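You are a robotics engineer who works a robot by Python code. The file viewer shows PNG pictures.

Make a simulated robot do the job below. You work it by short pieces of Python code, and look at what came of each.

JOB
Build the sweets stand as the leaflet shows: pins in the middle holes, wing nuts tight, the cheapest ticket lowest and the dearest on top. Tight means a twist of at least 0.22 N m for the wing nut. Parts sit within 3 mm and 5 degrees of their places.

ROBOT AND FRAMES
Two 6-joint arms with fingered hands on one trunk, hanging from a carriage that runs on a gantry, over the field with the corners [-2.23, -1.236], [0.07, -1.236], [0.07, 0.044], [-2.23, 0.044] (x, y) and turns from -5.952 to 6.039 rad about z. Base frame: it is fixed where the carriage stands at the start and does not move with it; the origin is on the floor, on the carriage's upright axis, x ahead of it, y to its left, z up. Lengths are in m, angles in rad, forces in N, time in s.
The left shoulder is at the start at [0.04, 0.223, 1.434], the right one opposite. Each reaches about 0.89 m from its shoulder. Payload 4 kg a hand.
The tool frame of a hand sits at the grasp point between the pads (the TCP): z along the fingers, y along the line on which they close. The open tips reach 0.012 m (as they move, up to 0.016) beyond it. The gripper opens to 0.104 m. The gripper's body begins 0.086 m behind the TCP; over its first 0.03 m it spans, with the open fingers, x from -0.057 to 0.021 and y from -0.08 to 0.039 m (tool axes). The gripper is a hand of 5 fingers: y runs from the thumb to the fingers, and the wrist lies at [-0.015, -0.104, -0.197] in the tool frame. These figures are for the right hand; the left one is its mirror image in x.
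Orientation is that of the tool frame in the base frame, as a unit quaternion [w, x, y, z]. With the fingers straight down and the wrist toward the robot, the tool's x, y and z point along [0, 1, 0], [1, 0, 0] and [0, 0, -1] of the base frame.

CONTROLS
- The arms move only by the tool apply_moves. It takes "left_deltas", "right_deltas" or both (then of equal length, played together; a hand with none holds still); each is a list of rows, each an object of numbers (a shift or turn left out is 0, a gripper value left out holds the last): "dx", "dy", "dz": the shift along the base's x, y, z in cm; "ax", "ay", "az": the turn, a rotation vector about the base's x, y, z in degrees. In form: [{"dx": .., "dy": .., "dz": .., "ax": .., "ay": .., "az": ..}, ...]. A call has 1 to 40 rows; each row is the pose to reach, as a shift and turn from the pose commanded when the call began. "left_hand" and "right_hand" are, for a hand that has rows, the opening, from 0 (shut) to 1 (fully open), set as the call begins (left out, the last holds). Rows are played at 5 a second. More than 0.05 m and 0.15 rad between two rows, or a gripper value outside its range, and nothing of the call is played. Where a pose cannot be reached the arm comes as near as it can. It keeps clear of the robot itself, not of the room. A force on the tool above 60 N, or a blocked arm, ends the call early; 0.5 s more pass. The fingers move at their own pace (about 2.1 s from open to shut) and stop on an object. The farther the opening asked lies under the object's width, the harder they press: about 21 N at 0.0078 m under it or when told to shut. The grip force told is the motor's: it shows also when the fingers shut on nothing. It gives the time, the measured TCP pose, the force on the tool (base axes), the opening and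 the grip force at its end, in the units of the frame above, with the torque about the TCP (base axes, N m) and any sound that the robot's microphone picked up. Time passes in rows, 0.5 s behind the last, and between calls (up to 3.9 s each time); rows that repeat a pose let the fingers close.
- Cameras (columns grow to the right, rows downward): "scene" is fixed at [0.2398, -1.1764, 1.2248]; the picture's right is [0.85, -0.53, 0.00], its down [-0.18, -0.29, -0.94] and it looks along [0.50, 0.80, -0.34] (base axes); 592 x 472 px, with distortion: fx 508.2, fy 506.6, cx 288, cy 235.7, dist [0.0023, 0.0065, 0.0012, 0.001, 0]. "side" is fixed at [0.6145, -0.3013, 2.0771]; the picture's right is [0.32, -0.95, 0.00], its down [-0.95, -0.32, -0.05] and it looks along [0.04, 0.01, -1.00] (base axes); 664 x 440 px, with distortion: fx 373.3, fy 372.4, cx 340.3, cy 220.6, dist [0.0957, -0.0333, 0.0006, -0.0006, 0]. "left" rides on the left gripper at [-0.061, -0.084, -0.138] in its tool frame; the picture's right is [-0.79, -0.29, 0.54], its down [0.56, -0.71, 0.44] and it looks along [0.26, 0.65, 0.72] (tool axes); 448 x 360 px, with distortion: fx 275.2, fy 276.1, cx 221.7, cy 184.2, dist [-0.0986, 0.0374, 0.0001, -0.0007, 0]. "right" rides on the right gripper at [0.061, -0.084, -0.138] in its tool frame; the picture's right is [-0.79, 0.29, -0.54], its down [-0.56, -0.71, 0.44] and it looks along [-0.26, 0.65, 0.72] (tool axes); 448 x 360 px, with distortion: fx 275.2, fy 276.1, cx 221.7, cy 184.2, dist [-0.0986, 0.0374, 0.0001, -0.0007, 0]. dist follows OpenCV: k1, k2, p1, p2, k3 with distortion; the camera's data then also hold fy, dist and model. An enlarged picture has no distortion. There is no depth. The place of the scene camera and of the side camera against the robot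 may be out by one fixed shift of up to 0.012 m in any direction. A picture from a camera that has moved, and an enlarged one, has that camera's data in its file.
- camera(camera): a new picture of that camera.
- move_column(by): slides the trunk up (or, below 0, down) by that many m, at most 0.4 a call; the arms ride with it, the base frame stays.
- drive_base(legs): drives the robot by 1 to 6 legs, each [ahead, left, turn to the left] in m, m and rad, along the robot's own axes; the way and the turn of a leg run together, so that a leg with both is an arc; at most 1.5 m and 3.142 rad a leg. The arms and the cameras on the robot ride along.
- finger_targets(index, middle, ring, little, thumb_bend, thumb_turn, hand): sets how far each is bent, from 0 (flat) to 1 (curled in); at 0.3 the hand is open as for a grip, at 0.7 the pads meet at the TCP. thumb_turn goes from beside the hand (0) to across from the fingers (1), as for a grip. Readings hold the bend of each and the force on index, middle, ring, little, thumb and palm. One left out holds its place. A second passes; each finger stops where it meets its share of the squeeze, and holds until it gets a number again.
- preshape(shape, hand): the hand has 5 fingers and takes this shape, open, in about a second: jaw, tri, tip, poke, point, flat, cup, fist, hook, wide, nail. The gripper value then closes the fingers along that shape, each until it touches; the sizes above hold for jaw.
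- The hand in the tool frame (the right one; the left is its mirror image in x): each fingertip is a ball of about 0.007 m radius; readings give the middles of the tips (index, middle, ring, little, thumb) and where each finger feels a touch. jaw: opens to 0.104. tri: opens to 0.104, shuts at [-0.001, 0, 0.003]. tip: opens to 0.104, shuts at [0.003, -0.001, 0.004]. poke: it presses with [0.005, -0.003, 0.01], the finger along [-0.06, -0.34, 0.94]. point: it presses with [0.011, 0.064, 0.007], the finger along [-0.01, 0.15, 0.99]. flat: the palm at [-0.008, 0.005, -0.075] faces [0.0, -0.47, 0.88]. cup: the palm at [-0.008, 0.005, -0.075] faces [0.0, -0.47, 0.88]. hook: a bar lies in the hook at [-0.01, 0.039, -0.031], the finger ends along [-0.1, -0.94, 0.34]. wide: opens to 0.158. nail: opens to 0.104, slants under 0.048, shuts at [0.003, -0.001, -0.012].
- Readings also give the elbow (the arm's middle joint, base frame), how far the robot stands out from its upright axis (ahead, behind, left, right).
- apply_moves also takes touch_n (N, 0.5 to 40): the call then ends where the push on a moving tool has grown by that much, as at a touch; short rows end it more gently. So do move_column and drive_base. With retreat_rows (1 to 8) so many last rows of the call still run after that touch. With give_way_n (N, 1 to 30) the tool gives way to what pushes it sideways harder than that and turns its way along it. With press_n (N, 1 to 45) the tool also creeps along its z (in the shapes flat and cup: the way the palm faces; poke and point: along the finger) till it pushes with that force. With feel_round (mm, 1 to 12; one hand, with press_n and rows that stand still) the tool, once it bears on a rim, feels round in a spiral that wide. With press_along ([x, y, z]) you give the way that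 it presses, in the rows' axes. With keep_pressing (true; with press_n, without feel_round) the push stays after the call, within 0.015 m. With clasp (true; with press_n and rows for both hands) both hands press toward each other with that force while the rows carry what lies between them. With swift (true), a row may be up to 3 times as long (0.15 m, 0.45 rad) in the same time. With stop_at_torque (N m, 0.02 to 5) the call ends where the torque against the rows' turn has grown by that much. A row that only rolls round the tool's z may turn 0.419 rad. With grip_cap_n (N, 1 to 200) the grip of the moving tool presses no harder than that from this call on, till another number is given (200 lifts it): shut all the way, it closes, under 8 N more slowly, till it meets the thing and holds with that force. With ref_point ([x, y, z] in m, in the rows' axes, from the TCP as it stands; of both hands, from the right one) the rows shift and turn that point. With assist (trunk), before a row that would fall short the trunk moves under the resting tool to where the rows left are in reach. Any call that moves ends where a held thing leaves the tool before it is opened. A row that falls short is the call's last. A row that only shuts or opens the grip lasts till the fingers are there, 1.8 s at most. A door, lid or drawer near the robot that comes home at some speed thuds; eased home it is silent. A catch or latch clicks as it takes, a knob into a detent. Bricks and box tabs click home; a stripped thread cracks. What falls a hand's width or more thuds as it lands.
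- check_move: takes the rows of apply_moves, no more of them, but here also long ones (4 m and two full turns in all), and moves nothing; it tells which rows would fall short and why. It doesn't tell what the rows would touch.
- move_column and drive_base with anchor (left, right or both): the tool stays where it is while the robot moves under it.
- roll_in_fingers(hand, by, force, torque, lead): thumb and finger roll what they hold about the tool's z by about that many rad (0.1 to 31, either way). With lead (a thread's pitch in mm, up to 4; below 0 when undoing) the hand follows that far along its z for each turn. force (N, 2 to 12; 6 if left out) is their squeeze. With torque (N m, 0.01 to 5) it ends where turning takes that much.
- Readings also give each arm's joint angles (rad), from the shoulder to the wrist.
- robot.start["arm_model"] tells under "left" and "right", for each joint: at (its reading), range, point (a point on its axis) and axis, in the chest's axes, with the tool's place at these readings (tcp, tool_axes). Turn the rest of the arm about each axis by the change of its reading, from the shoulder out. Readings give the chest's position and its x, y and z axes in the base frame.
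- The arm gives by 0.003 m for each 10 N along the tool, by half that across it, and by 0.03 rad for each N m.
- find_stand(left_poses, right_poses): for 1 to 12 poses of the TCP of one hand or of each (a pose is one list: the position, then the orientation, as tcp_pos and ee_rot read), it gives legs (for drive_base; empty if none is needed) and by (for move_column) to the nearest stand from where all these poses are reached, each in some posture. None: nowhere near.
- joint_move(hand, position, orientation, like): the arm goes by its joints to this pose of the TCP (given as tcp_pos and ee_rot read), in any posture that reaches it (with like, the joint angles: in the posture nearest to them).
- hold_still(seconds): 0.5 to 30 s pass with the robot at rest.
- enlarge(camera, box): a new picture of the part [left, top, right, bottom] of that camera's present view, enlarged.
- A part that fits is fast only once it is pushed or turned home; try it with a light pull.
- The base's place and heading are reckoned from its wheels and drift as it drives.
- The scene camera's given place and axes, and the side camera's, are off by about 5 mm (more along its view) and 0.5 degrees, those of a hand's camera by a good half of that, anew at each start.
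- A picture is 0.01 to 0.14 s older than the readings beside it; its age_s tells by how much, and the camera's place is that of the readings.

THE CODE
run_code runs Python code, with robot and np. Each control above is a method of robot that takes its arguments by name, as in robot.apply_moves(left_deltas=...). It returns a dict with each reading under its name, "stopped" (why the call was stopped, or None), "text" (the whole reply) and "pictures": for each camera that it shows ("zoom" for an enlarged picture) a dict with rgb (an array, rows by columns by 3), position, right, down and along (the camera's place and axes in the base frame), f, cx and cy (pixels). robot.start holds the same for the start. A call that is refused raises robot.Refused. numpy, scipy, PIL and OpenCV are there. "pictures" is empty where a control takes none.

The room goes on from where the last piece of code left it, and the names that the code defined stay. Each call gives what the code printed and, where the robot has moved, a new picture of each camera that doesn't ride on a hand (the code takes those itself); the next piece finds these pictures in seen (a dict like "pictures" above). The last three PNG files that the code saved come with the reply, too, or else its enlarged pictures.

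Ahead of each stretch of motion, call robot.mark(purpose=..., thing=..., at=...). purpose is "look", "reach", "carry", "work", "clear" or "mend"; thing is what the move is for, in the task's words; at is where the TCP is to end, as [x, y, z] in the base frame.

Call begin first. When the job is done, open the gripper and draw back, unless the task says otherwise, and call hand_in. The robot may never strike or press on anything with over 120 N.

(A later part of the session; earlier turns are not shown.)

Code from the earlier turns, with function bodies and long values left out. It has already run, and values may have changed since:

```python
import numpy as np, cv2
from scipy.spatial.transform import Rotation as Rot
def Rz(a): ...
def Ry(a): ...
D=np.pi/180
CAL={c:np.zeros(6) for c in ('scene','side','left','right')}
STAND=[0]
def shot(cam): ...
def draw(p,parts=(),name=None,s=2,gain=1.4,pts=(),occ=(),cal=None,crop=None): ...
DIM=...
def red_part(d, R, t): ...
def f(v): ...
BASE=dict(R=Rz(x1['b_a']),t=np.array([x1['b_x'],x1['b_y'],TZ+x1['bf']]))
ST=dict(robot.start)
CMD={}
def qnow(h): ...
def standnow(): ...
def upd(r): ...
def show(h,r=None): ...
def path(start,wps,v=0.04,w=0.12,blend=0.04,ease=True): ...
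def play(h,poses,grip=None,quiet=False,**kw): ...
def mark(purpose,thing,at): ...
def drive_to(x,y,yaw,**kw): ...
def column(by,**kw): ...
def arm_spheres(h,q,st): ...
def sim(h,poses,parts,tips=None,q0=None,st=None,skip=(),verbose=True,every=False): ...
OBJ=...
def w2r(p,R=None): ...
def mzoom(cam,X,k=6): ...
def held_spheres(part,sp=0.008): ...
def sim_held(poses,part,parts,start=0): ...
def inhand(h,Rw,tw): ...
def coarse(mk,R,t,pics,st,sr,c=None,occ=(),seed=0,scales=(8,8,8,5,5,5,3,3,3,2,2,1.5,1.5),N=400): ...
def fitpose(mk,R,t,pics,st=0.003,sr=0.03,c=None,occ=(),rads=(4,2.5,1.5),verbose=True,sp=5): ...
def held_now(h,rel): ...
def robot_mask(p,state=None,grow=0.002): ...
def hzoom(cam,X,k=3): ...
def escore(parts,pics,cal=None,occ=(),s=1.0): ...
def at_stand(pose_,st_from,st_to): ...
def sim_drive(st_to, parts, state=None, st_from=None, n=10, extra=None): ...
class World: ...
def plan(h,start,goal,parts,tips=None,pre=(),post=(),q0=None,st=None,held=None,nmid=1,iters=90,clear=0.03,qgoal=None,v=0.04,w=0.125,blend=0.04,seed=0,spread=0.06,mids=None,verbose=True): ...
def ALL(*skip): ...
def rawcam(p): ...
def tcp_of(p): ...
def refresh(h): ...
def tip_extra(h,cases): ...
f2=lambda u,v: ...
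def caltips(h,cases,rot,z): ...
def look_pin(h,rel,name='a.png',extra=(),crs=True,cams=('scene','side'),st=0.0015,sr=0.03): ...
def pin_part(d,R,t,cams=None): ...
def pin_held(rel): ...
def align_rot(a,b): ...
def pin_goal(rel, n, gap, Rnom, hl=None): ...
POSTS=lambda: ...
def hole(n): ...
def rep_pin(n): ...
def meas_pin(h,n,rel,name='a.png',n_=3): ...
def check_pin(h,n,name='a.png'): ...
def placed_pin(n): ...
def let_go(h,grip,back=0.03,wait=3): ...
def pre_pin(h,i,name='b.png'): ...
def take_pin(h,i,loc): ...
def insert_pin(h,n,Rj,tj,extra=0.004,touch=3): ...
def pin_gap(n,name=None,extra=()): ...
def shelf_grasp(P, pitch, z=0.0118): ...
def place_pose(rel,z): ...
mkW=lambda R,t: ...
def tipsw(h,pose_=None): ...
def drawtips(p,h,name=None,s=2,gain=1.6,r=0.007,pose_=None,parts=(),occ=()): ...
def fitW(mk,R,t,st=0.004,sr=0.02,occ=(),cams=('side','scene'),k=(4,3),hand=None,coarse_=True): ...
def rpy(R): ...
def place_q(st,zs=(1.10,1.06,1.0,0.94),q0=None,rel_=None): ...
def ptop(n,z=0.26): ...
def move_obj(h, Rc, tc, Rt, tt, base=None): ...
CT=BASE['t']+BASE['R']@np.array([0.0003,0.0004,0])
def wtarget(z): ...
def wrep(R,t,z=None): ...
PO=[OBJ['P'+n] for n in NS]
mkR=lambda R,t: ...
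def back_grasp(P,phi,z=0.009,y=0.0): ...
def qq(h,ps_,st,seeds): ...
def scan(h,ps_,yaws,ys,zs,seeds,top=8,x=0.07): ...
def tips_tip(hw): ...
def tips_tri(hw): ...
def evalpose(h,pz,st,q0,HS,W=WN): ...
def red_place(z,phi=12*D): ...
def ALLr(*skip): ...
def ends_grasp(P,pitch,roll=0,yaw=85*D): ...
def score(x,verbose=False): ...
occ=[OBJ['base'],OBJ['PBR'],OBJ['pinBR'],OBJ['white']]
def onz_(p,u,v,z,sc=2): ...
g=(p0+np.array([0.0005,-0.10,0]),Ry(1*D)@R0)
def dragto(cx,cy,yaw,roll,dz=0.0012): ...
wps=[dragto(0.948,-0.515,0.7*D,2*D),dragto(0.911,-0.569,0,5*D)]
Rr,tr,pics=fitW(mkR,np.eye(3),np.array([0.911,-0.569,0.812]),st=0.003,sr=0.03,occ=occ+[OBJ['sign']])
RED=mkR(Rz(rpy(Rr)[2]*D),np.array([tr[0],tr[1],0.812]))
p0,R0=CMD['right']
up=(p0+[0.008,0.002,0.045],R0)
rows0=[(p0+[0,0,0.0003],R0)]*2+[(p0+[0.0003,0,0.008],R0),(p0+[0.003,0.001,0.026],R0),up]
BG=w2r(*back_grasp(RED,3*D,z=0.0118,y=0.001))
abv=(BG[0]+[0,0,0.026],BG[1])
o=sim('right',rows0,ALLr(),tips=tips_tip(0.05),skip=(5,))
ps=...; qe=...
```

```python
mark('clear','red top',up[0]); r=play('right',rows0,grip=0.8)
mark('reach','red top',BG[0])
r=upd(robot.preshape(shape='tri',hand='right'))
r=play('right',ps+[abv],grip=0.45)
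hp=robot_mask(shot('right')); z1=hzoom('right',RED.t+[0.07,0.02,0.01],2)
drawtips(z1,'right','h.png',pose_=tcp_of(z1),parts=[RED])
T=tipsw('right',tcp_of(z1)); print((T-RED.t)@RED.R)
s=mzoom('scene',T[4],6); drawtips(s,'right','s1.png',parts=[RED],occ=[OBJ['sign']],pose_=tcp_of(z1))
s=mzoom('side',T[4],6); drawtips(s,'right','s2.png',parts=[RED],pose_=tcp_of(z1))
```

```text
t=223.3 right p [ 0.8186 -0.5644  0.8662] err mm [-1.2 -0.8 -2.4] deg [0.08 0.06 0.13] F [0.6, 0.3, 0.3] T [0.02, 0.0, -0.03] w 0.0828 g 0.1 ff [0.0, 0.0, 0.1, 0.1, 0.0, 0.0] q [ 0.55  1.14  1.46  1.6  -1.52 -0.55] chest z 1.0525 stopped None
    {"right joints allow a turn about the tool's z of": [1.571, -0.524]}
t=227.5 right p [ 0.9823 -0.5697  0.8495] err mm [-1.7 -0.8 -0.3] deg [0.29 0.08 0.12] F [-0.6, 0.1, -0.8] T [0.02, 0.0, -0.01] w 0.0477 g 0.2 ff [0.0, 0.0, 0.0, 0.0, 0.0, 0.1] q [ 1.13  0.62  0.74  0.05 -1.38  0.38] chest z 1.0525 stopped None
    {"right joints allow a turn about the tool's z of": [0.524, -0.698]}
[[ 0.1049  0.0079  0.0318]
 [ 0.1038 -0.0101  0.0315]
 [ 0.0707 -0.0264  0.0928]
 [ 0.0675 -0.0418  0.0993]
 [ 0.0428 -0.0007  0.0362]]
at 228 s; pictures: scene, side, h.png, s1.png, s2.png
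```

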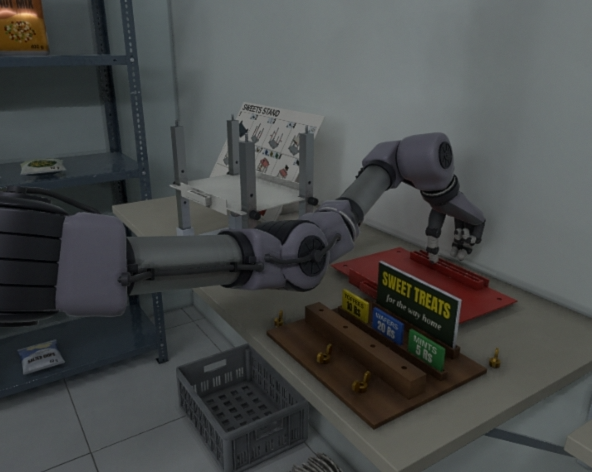

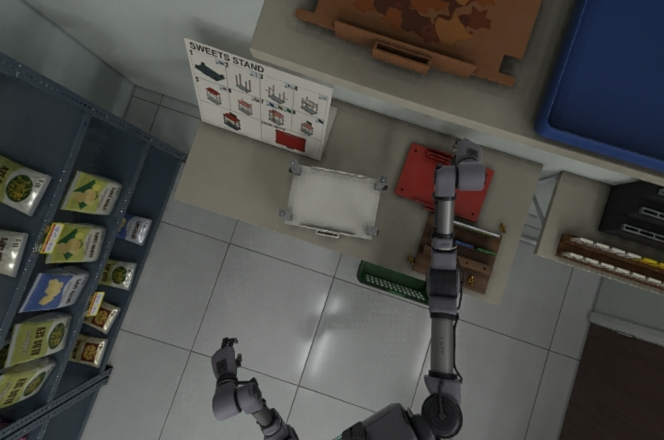

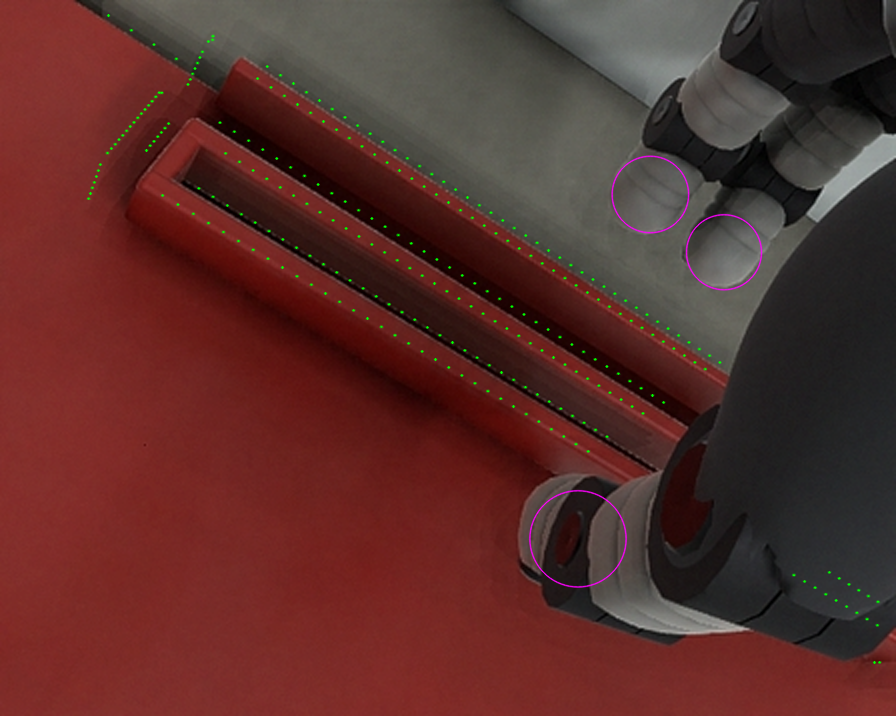

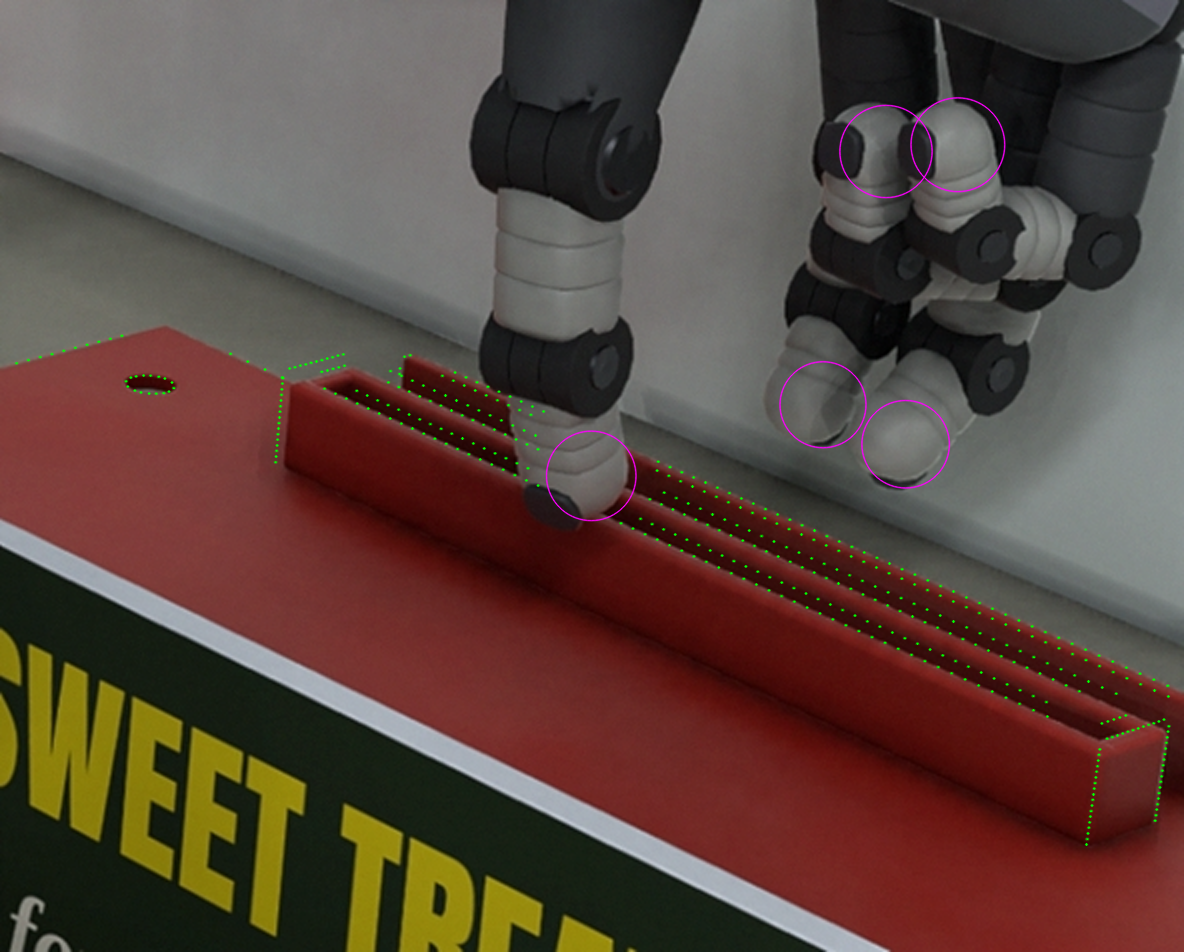

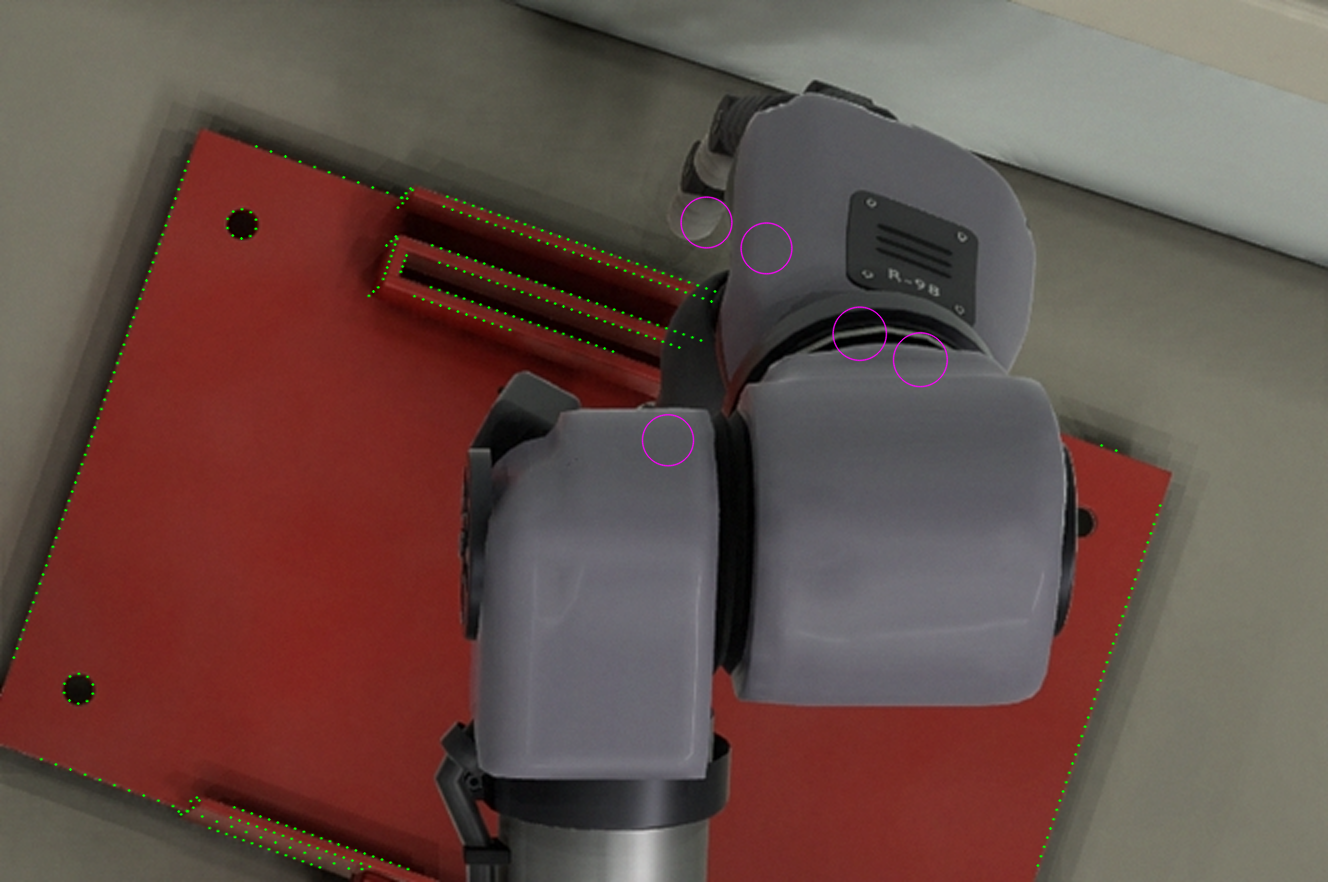

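```python
p0,R0=CMD['right']
g=(p0+np.array([0.003,-0.0025,-0.0248]),R0)
r=play('right',[(p0+np.array([0.002,-0.002,-0.003]),R0),(g[0]+[0,0,0.014],R0),(g[0]+[0,0,0.005],R0),g],touch_n=5)
if not r['stopped']:
    r=play('right',[g]*3,grip=0.0,grip_cap_n=200)
print(ST['right_fingertips']); print((tipsw('right')-RED.t)@RED.R)
T=tipsw('right')
s=mzoom('scene',T[4],6); drawtips(s,'right','s1.png',parts=[RED],occ=[OBJ['sign']])
z1=hzoom('right',RED.t+[0.07,0.0,0.01],2); drawtips(z1,'right','h.png',pose_=tcp_of(z1))
```

```text
t=228.9 right p [ 0.9854 -0.5713  0.8258] err mm [-1.6  0.1  0.8] deg [0.29 0.08 0.12] F [0.5, 0.2, 0.7] T [0.0, 0.03, -0.02] w 0.0474 g 0.1 ff [0.1, 0.0, 0.1, 0.0, 0.4, 0.1] q [ 1.1   0.62  0.7   0.06 -1.32  0.38] chest z 1.0525 stopped None
    {'right_touch': [None, None, None, None, [0.0042, -0.0353, 0.012]], "right joints allow a turn about the tool's z of": [0.349, -0.524]}
t=230.8 right p [ 0.9865 -0.5722  0.8243] err mm [-0.5 -0.8 -0.7] deg [0.29 0.08 0.12] F [-0.6, 0.7, 2.6] T [0.01, 0.01, -0.04] w 0.022 g 21.7 ff [11.8, 8.9, 0.0, 0.1, 24.4, 0.0] q [ 1.1   0.62  0.7   0.06 -1.32  0.38] chest z 1.0525 stopped None
    {'left_mean force': [0.01, -0.02, -0.15], 'right_mean force': [-0.19, 0.12, 2.06], 'right_touch': [[0.0069, 0.0128, 0.0041], [-0.0103, 0.0132, 0.0038], None, None, [-0.0003, -0.0179, 0.0041]], "right joints allow a turn about the tool's z of": [0.349, -0.524]}
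[[0.007, 0.017, 0.0045], [-0.0106, 0.0173, 0.0027], [-0.0255, -0.0066, -0.0615], [-0.0415, -0.0107, -0.0665], [-0.0003, -0.0218, 0.0037]]
[[ 0.0963  0.0048  0.0069]
 [ 0.0967 -0.0128  0.0086]
 [ 0.0763 -0.0281  0.0739]
 [ 0.0725 -0.0441  0.0791]
 [ 0.0576 -0.0026  0.0098]]
at 231 s; pictures: scene, side, s1.png, h.png
```

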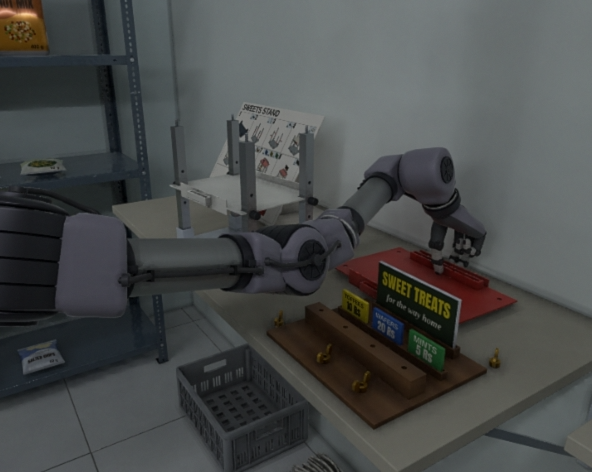

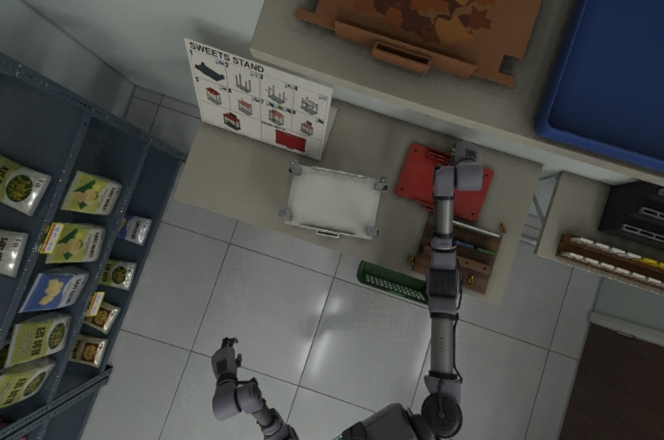

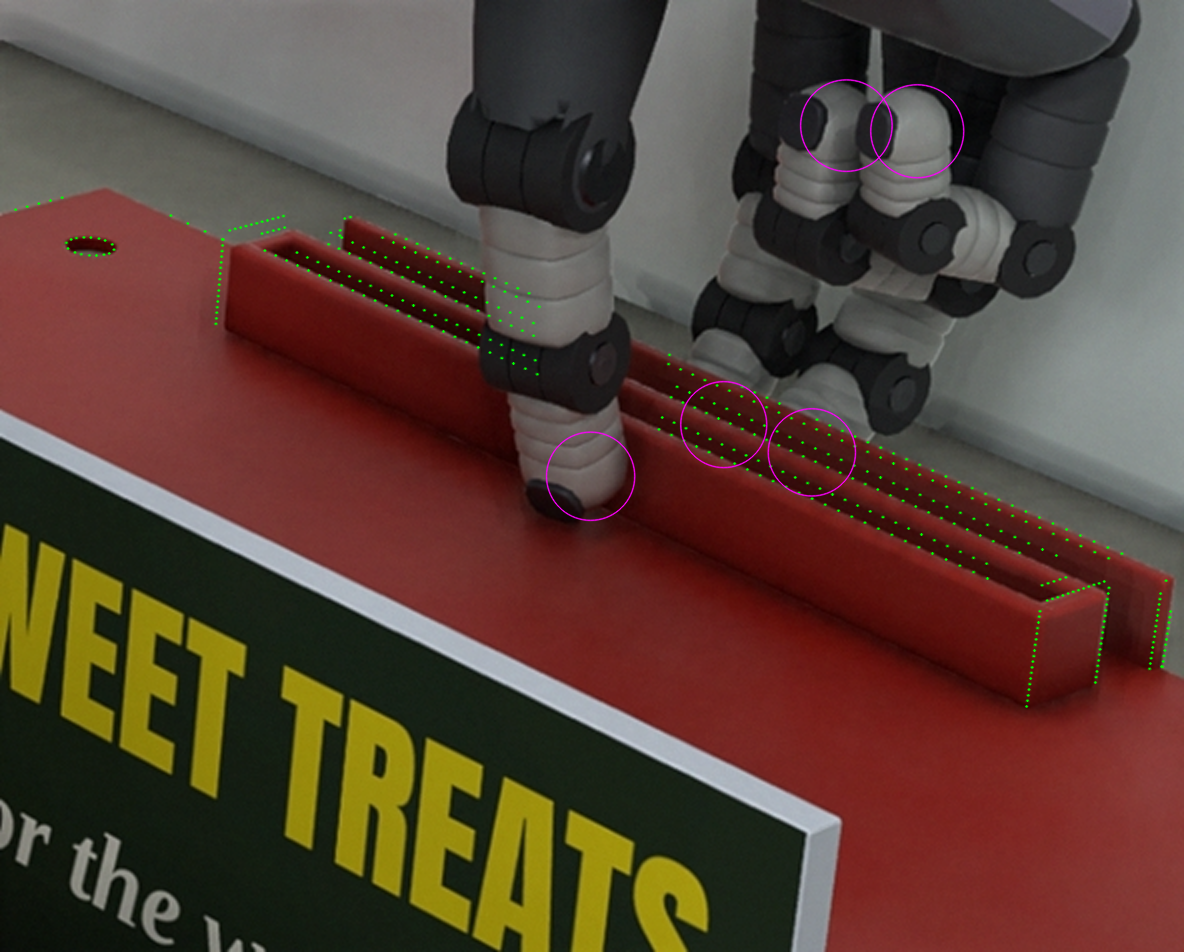

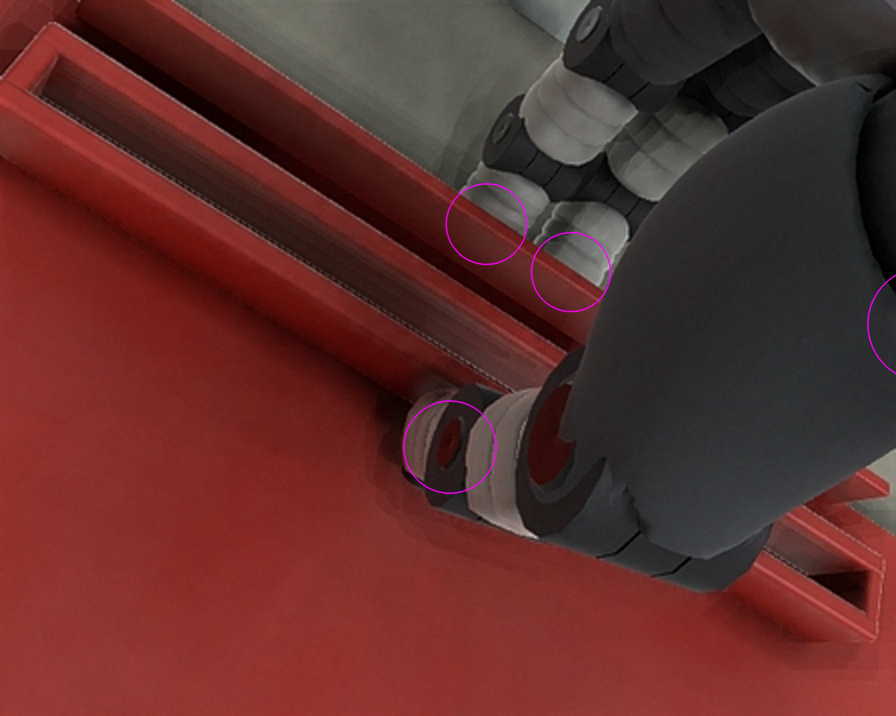

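```python
p0,R0=CMD['right']
mark('carry','red top',red_place(1.067)[0])
r=play('right',[(p0+[0,0,z],R0) for z in (0.002,0.006,0.011,0.017,0.023,0.028,0.031,0.032)]+[(p0+[0,0,0.032],R0)]*2)
print(ST['right_fingertips'], ST['right_touch'])
R3,t3,pics=fitW(mkR,Ry(-4*D)@RED.R,RED.t+[0.001,0,0.025],st=0.004,sr=0.04,occ=[OBJ['sign']])
print(t3-RED.t,rpy(R3)); print((tipsw('right')-t3)@R3)
for i,p in enumerate(pics): draw(p,[mkR(R3,t3)],'t%d.png'%i,s=2,occ=[OBJ['sign']])
```

```text
t=233.1 right p [ 0.9852 -0.5735  0.8554] err mm [-1.8 -2.1 -1.6] deg [ 0.05 -0.    0.12] F [-0.2, 0.0, -3.4] T [-0.02, -0.29, 0.03] w 0.02 g 21.4 ff [11.7, 8.4, 0.0, 0.0, 20.5, 0.1] q [ 1.16  0.62  0.7   0.04 -1.36  0.36] chest z 1.0511 stopped None
    {'left_mean force': [0.22, -0.24, -0.07], 'right_mean force': [0.13, -0.19, -3.73], 'right_touch': [[0.0079, 0.0119, 0.0044], [-0.0105, 0.0114, 0.0039], None, None, [-0.0001, -0.0193, 0.0033]], "right joints allow a turn about the tool's z of": [0.524, -0.524]}
[[0.0069, 0.0161, 0.005], [-0.0103, 0.0158, 0.0031], [-0.0278, -0.0046, -0.0657], [-0.0434, -0.0067, -0.0712], [-0.0001, -0.0229, 0.0026]] [[0.0079, 0.0119, 0.0044], [-0.0105, 0.0114, 0.0039], None, None, [-0.0001, -0.0193, 0.0033]]
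side n=327 med=0.32  scene n=306 med=0.55
tx=0.0002(0.0001)  ty=-0.0000(0.0001)  tz=0.0001(0.0001)  rx=0.0006(0.0013)  ry=-0.0129(0.0017)  rz=-0.0007(0.0015)
[-0.0004 -0.0017  0.0227] [-0.71 -6.   -1.01]
[[ 0.0955  0.0044  0.0049]
 [ 0.0954 -0.0128  0.0066]
 [ 0.086  -0.0311  0.0776]
 [ 0.0847 -0.0468  0.0831]
 [ 0.0573 -0.0025  0.0133]]
at 233 s; pictures: scene, side, t0.png, t1.png
```

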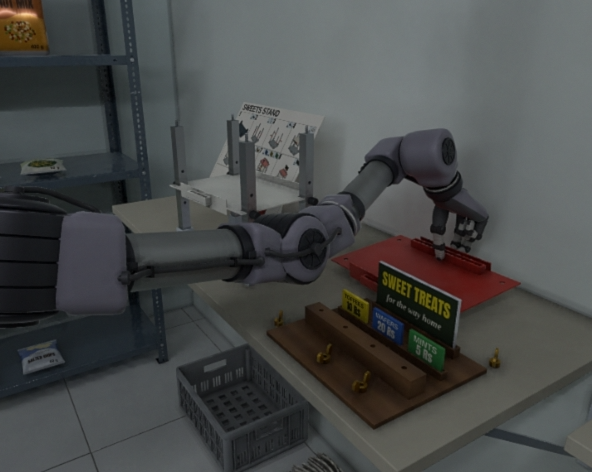

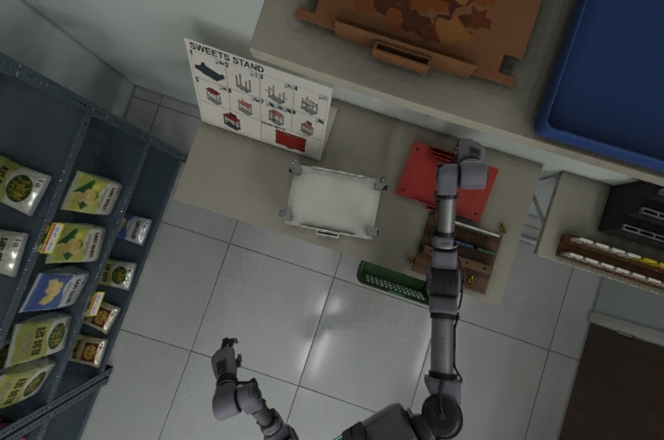

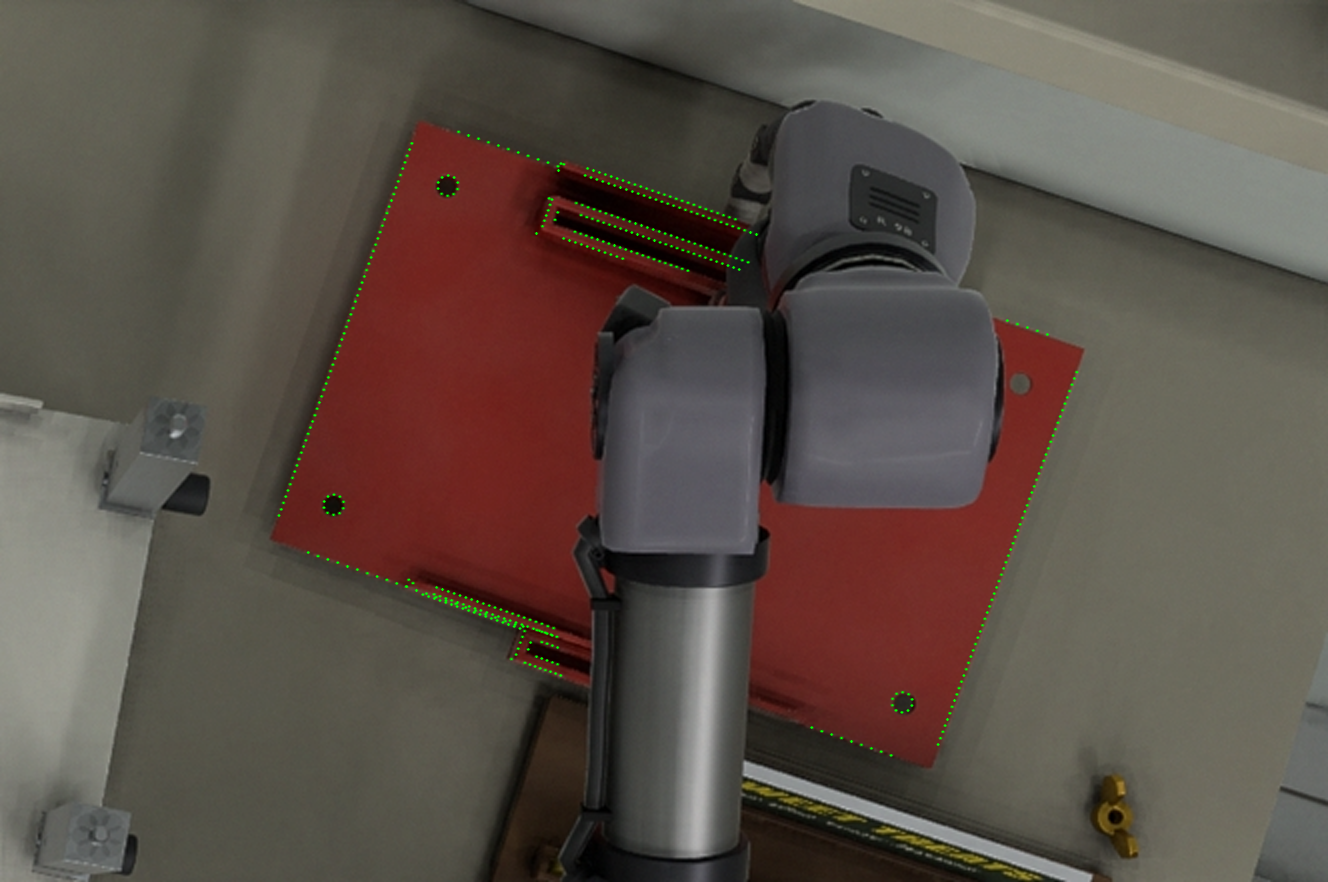

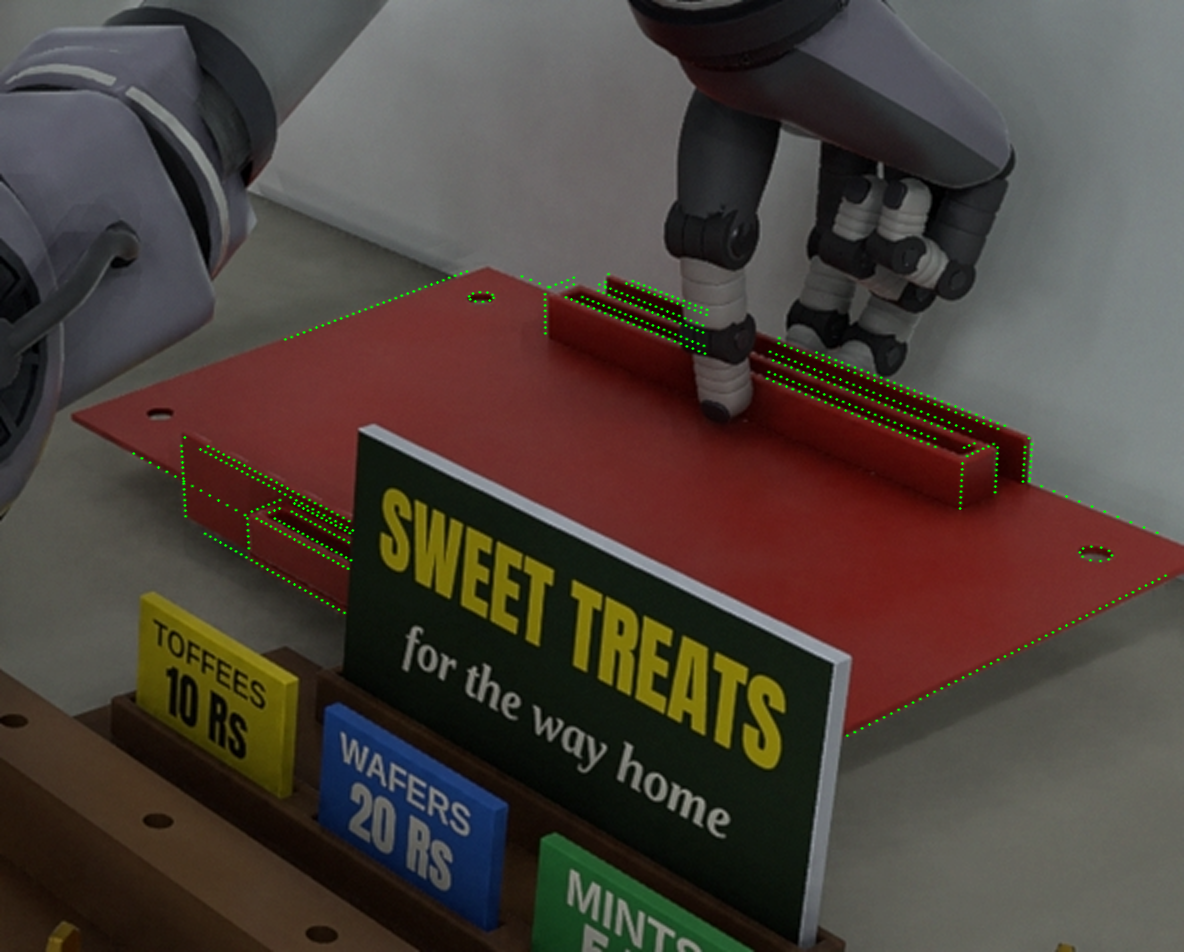

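```python
def refit(mk,R,t,pics,occ=(),n=4,st=0.002,sr=0.012):
    out=[]
    for k in range(n):
        R1,t1=(R,t) if k==0 else coarse(mk,R,t,pics,st,sr,occ=occ,seed=k,scales=(5,5,3,3,2,2,1.5,1.5),N=300)
        R1,t1=fitpose(mk,R1,t1,pics,st=st,sr=sr,occ=occ,verbose=False,rads=(3,2,1.5)); out.append((escore([mk(R1,t1)],pics,None,occ),R1,t1))
    out.sort(key=lambda a:-a[0]); return out[0][1:]
R3,t3=refit(mkR,R3,t3,pics,occ=[OBJ['sign']]); print(t3,rpy(R3),((tipsw('right')-t3)@R3)[[0,1,4]])
rel=inhand('right',R3,t3); Rtool=red_part(DIM,rel[0],rel[1]); HSR=held_spheres(Rtool)
def red_pose(z): return w2r(*place_pose(rel,z))
A_=standnow()
for B_ in [(-0.04,-0.33,0.95,1.36),(-0.04,-0.28,0.842,1.36),(-0.02,-0.28,0.842,1.36),(-0.04,-0.22,0.842,1.36),(-0.04,-0.28,0.842,1.42),(-0.02,-0.22,0.7,1.36)]:
    a=qq('right',[red_pose(1.135),red_pose(1.067)],B_,[qnow('right')])
    if a:
        d=[World({**ALL('red'),'top':mkR(BASE['R'],np.array([CT[0],CT[1],z]))}).dist(arm_spheres('right',q,B_)) for q,z in zip(a[1],(1.135,1.067))]
        print(B_,a[0],a[1].tolist(),d, 'at A:',at_stand(red_pose(1.135),B_,A_[:3]+(B_[3],))[0])
```

```text
[ 0.91   -0.5763  0.8348] [-0.73 -5.98 -0.99] [[ 0.0955  0.0044  0.0049]
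 [ 0.0954 -0.0128  0.0066]
 [ 0.0573 -0.0025  0.0133]]
(-0.04, -0.33, 0.95, 1.36) 0.066 [[0.88, 0.66, 1.17, 0.24, -1.68, 0.47], [0.76, 0.65, 1.15, 0.26, -1.54, 0.51]] [(0.05490720720925261, 'top', 'forearm'), (0.08481756391989845, 'top', 'forearm')] at A: [ 0.9138 -0.5628  1.1487]
(-0.04, -0.28, 0.842, 1.36) 0.069 [[0.93, 0.59, 1.14, 0.2, -1.66, 0.38], [0.81, 0.58, 1.11, 0.23, -1.53, 0.42]] [(0.05894690864330631, 'top', 'forearm'), (0.08579805309045724, 'top', 'forearm')] at A: [ 0.9079 -0.5218  1.1487]
(-0.02, -0.28, 0.842, 1.36) 0.056 [[0.86, 0.6, 1.27, 0.24, -1.73, 0.43], [0.73, 0.59, 1.25, 0.25, -1.59, 0.47]] [(0.045646614595831296, 'top', 'forearm'), (0.0738684915489331, 'top', 'forearm')] at A: [ 0.8879 -0.5218  1.1487]
(-0.04, -0.22, 0.842, 1.36) 0.066 [[0.81, 0.74, 1.25, 0.38, -1.68, 0.4], [0.68, 0.73, 1.23, 0.4, -1.54, 0.43]] [(0.054617235646869274, 'top', 'forearm'), (0.08473493225904108, 'top', 'forearm')] at A: [ 0.9079 -0.5818  1.1487]
(-0.04, -0.28, 0.842, 1.42) 0.076 [[0.82, 0.58, 1.12, 0.22, -1.55, 0.41], [0.74, 0.55, 1.04, 0.22, -1.39, 0.43]] [(0.08213052030095977, 'top', 'forearm'), (0.11391230757625748, 'top', 'forearm')] at A: [ 0.9079 -0.5218  1.1487]
(-0.02, -0.22, 0.7, 1.36) 0.063 [[0.94, 0.49, 1.19, 0.18, -1.69, 0.31], [0.82, 0.48, 1.17, 0.2, -1.56, 0.34]] [(0.05367115042091391, 'top', 'forearm'), (0.08095846679578222, 'top', 'forearm')] at A: [ 0.881  -0.4658  1.1487]
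at 233 s; pictures: none, as the robot has not moved
```

```python
B_=(-0.04,-0.26,0.842,1.36)
sim_drive(A_[:3]+(1.36,),ALLr('red'),extra={'right':HSR},n=25)
r=column(1.36-A_[3]); show('right'); print(ST['right_fingertips'], ST['right_touch'])
Rh,th=held_now('right',rel)
R4,t4,pics=fitW(mkR,Rh,th,st=0.003,sr=0.015,k=(3,2.5)); R4,t4=refit(mkR,R4,t4,pics,n=2)
print(t4-th,rpy(R4),((tipsw('right')-t4)@R4)[[0,1,4]])
for i,p in enumerate(pics): draw(p,[mkR(R4,t4)],'t%d.png'%i,s=2)
```

```text
drive left (0.4012, 'table', 'finger') ends [ 0.1287 -0.0727  1.0137]
drive right (0.0101, 'table', 'held') ends [ 0.9857 -0.5719  1.1646]
stand [ 0.0695 -0.5716  0.8422  1.3593] None
t=237.5 right p [ 0.9856 -0.5733  1.1641] err mm [0. 0. 0.] deg [0. 0. 0.] F [0.5, -0.2, -3.5] T [-0.02, -0.27, 0.03] w 0.0194 g 20.7 ff [11.7, 8.4, 0.0, 0.0, 20.4, 0.0] q [ 1.16  0.62  0.7   0.04 -1.36  0.36] chest z 1.3593 stopped None
    {'right_touch': [[0.0061, 0.012, 0.0039], [-0.0093, 0.0112, 0.0035], None, None, [-0.0014, -0.018, 0.0032]]}
[[0.0069, 0.0161, 0.005], [-0.0104, 0.0172, 0.0036], [-0.0278, -0.0046, -0.0657], [-0.0434, -0.0067, -0.0712], [-0.0009, -0.0231, 0.0023]] [[0.0061, 0.012, 0.0039], [-0.0093, 0.0112, 0.0035], None, None, [-0.0014, -0.018, 0.0032]]
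side n=192 med=0.16  scene n=451 med=0.37
tx=-0.0002(0.0001)  ty=0.0003(0.0001)  tz=0.0002(0.0001)  rx=-0.0015(0.0006)  ry=-0.0011(0.0009)  rz=-0.0009(0.0016)
[0.0018 0.0017 0.0018] [ 0.32 -4.56 -0.64] [[ 0.0953  0.0045  0.007 ]
 [ 0.0964 -0.0128  0.0083]
 [ 0.0568 -0.0029  0.0149]]
at 238 s; pictures: scene, side, t0.png, t1.png
```

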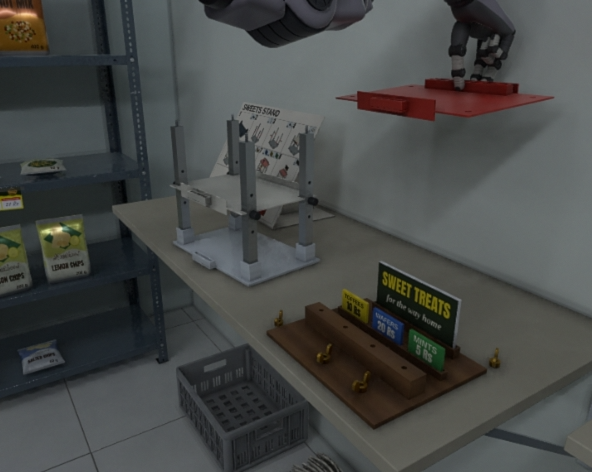

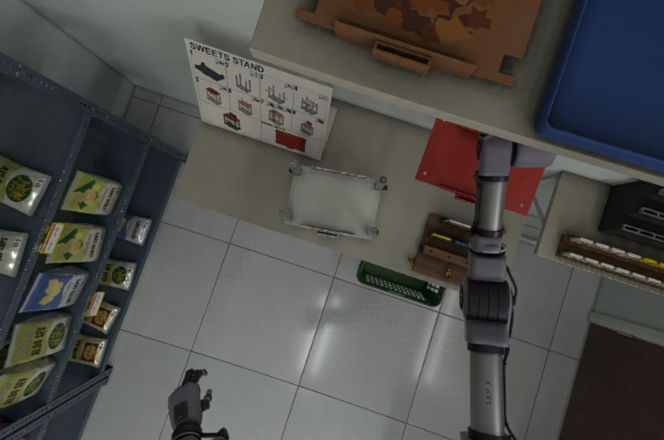

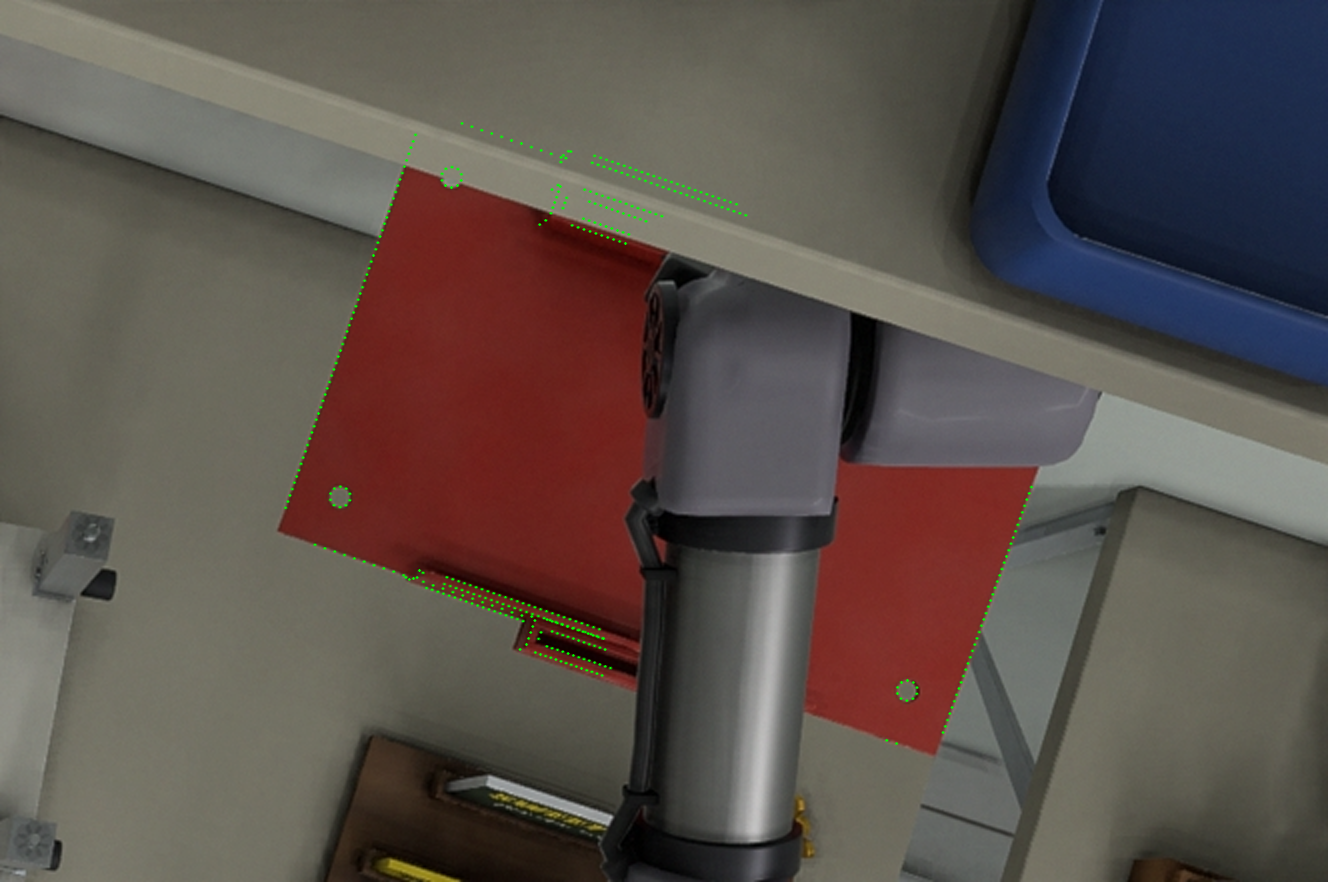

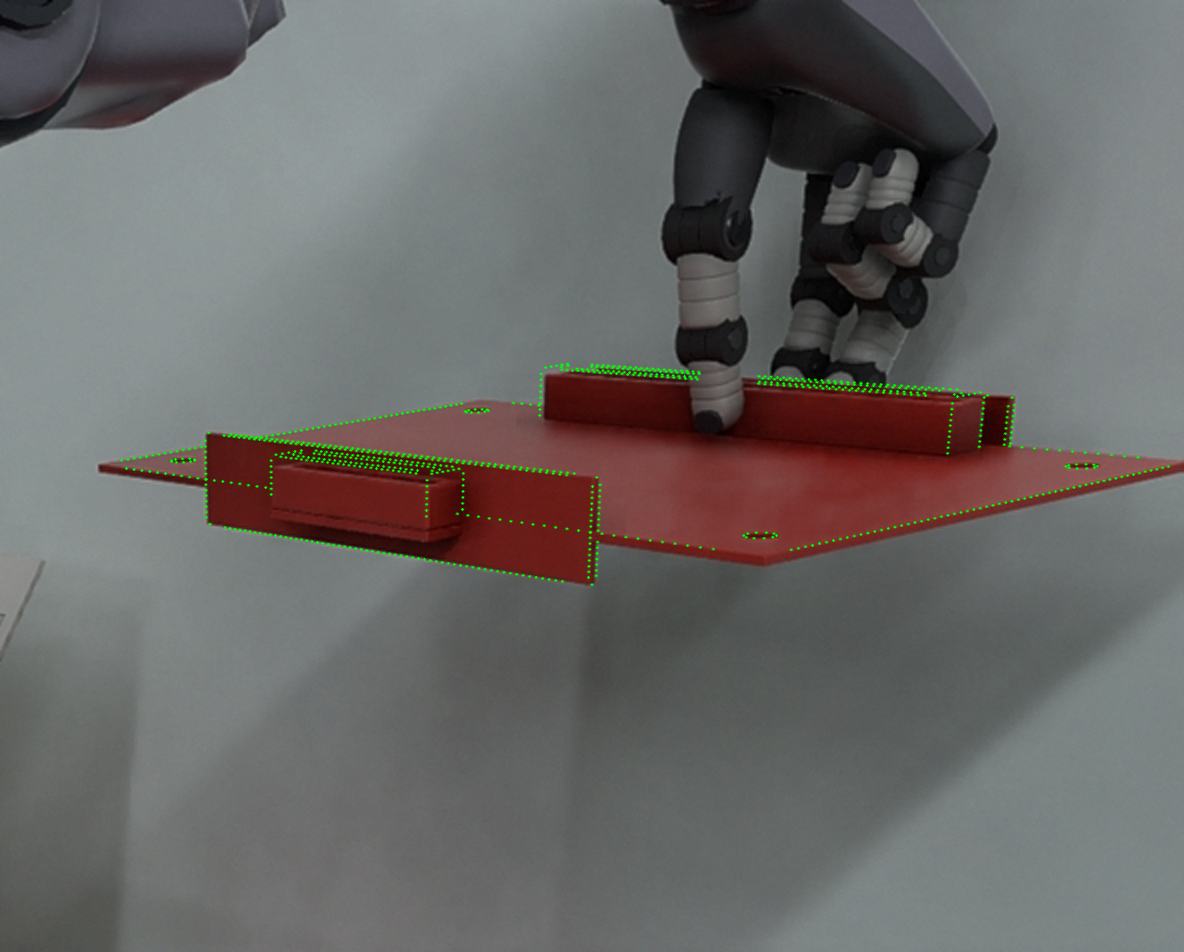

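```python
Rm=Rot.from_euler('xyz',[0,-4.9*D,-0.8*D]).as_matrix(); rel=inhand('right',Rm,t4); Rtool=red_part(DIM,rel[0],rel[1]); HSR=held_spheres(Rtool)
A_=standnow(); B_=(-0.04,-0.26,0.842,A_[3])
goal=at_stand(red_pose(1.125),B_,A_)
ps=path(CMD['right'],[goal],v=0.02,w=0.04); o=sim('right',ps,ALLr('red')); sim_held(ps,Rtool,ALL('red'))
sim_drive(B_,ALLr('red'),{'right':(o['q'],ST['right_fingertips'])},extra={'right':HSR},n=25)
r=play('right',ps)
if not r['stopped']:
    r=drive_to(*B_[:3]); CAL['off%d'%STAND[0]]=np.array([0.003,-0.004,0.002]); show('right')
print(ST['right_fingertips'], ST['right_touch'])
Rh,th=held_now('right',rel)
R5,t5,pics=fitW(mkR,Rh,th,st=0.004,sr=0.015,k=(3,2.5)); R5,t5=refit(mkR,R5,t5,pics,n=2)
print(t5-th); wrep(R5,t5)
for i,p in enumerate(pics): draw(p,[mkR(R5,t5)]+PO,'t%d.png'%i,s=2)
```

```text
{'n': 7, 'err': np.float64(0.0001), 'margin': np.float64(0.35), 'sigma': np.float64(0.05), 'dq': np.float64(0.1), 'clear': (0, 0.0419, 'wall', 'finger'), 'q': array([ 0.84,  0.64,  1.22,  0.26, -1.66,  0.4 ])}
held clear 6 (0.068, 'PBR', 'held') [0.0772, 0.0844, 0.0822, 0.0789, 0.0746, 0.0704, 0.068]
drive left (0.3145, 'goods', 'finger') ends [0.02   0.2392 1.0135]
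drive right (0.029, 'PFR', 'held') ends [ 0.795  -0.2323  1.1352]
t=239.4 right p [ 0.9051 -0.5419  1.14  ] err mm [-1.3  1.2  1.4] deg [ 0.13  0.07 -0.36] F [-0.4, -0.5, -3.2] T [0.02, -0.24, 0.0] w 0.0194 g 21.1 ff [12.1, 8.6, 0.0, 0.0, 20.6, 0.0] q [ 0.85  0.64  1.22  0.25 -1.66  0.41] chest z 1.3594 stopped None
    {'right_touch': [[0.0072, 0.0121, 0.0052], [-0.0101, 0.012, 0.0038], None, None, [0.0001, -0.0176, 0.003]], "right joints allow a turn about the tool's z of": [1.222, -1.222]}
stand [-0.0402 -0.2539  0.8347  1.3582] [-0.039, -0.2576, 0.832] None
t=241.9 right p [ 0.7973 -0.2308  1.1398] err mm [0. 0. 0.] deg [0. 0. 0.] F [-0.5, -0.1, -3.8] T [0.01, -0.23, -0.01] w 0.0199 g 20.6 ff [11.8, 10.0, 0.0, 0.0, 22.0, 0.1] q [ 0.85  0.64  1.22  0.25 -1.66  0.41] chest z 1.3582 stopped None
    {'right_touch': [[0.0063, 0.0127, 0.0044], [-0.0099, 0.0117, 0.0037], None, None, [0.0, -0.0179, 0.0018]]}
[[0.0068, 0.0174, 0.0045], [-0.0111, 0.0167, 0.0046], [-0.0278, -0.0046, -0.0657], [-0.0434, -0.0067, -0.0712], [-0.0004, -0.0228, 0.0032]] [[0.0063, 0.0127, 0.0044], [-0.0099, 0.0117, 0.0037], None, None, [0.0, -0.0179, 0.0018]]
side n=286 med=0.19  scene n=313 med=0.38
tx=0.0001(0.0001)  ty=0.0001(0.0001)  tz=0.0005(0.0001)  rx=-0.0043(0.0010)  ry=-0.0060(0.0013)  rz=-0.0020(0.0012)
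[ 0.0003 -0.0009  0.0002]
shelf off (base frame) mm [0.6489 3.4576] z 1.1264 rpy [ 0.37  0.14 -2.34]
at 242 s; pictures: scene, side, t0.png, t1.png
```

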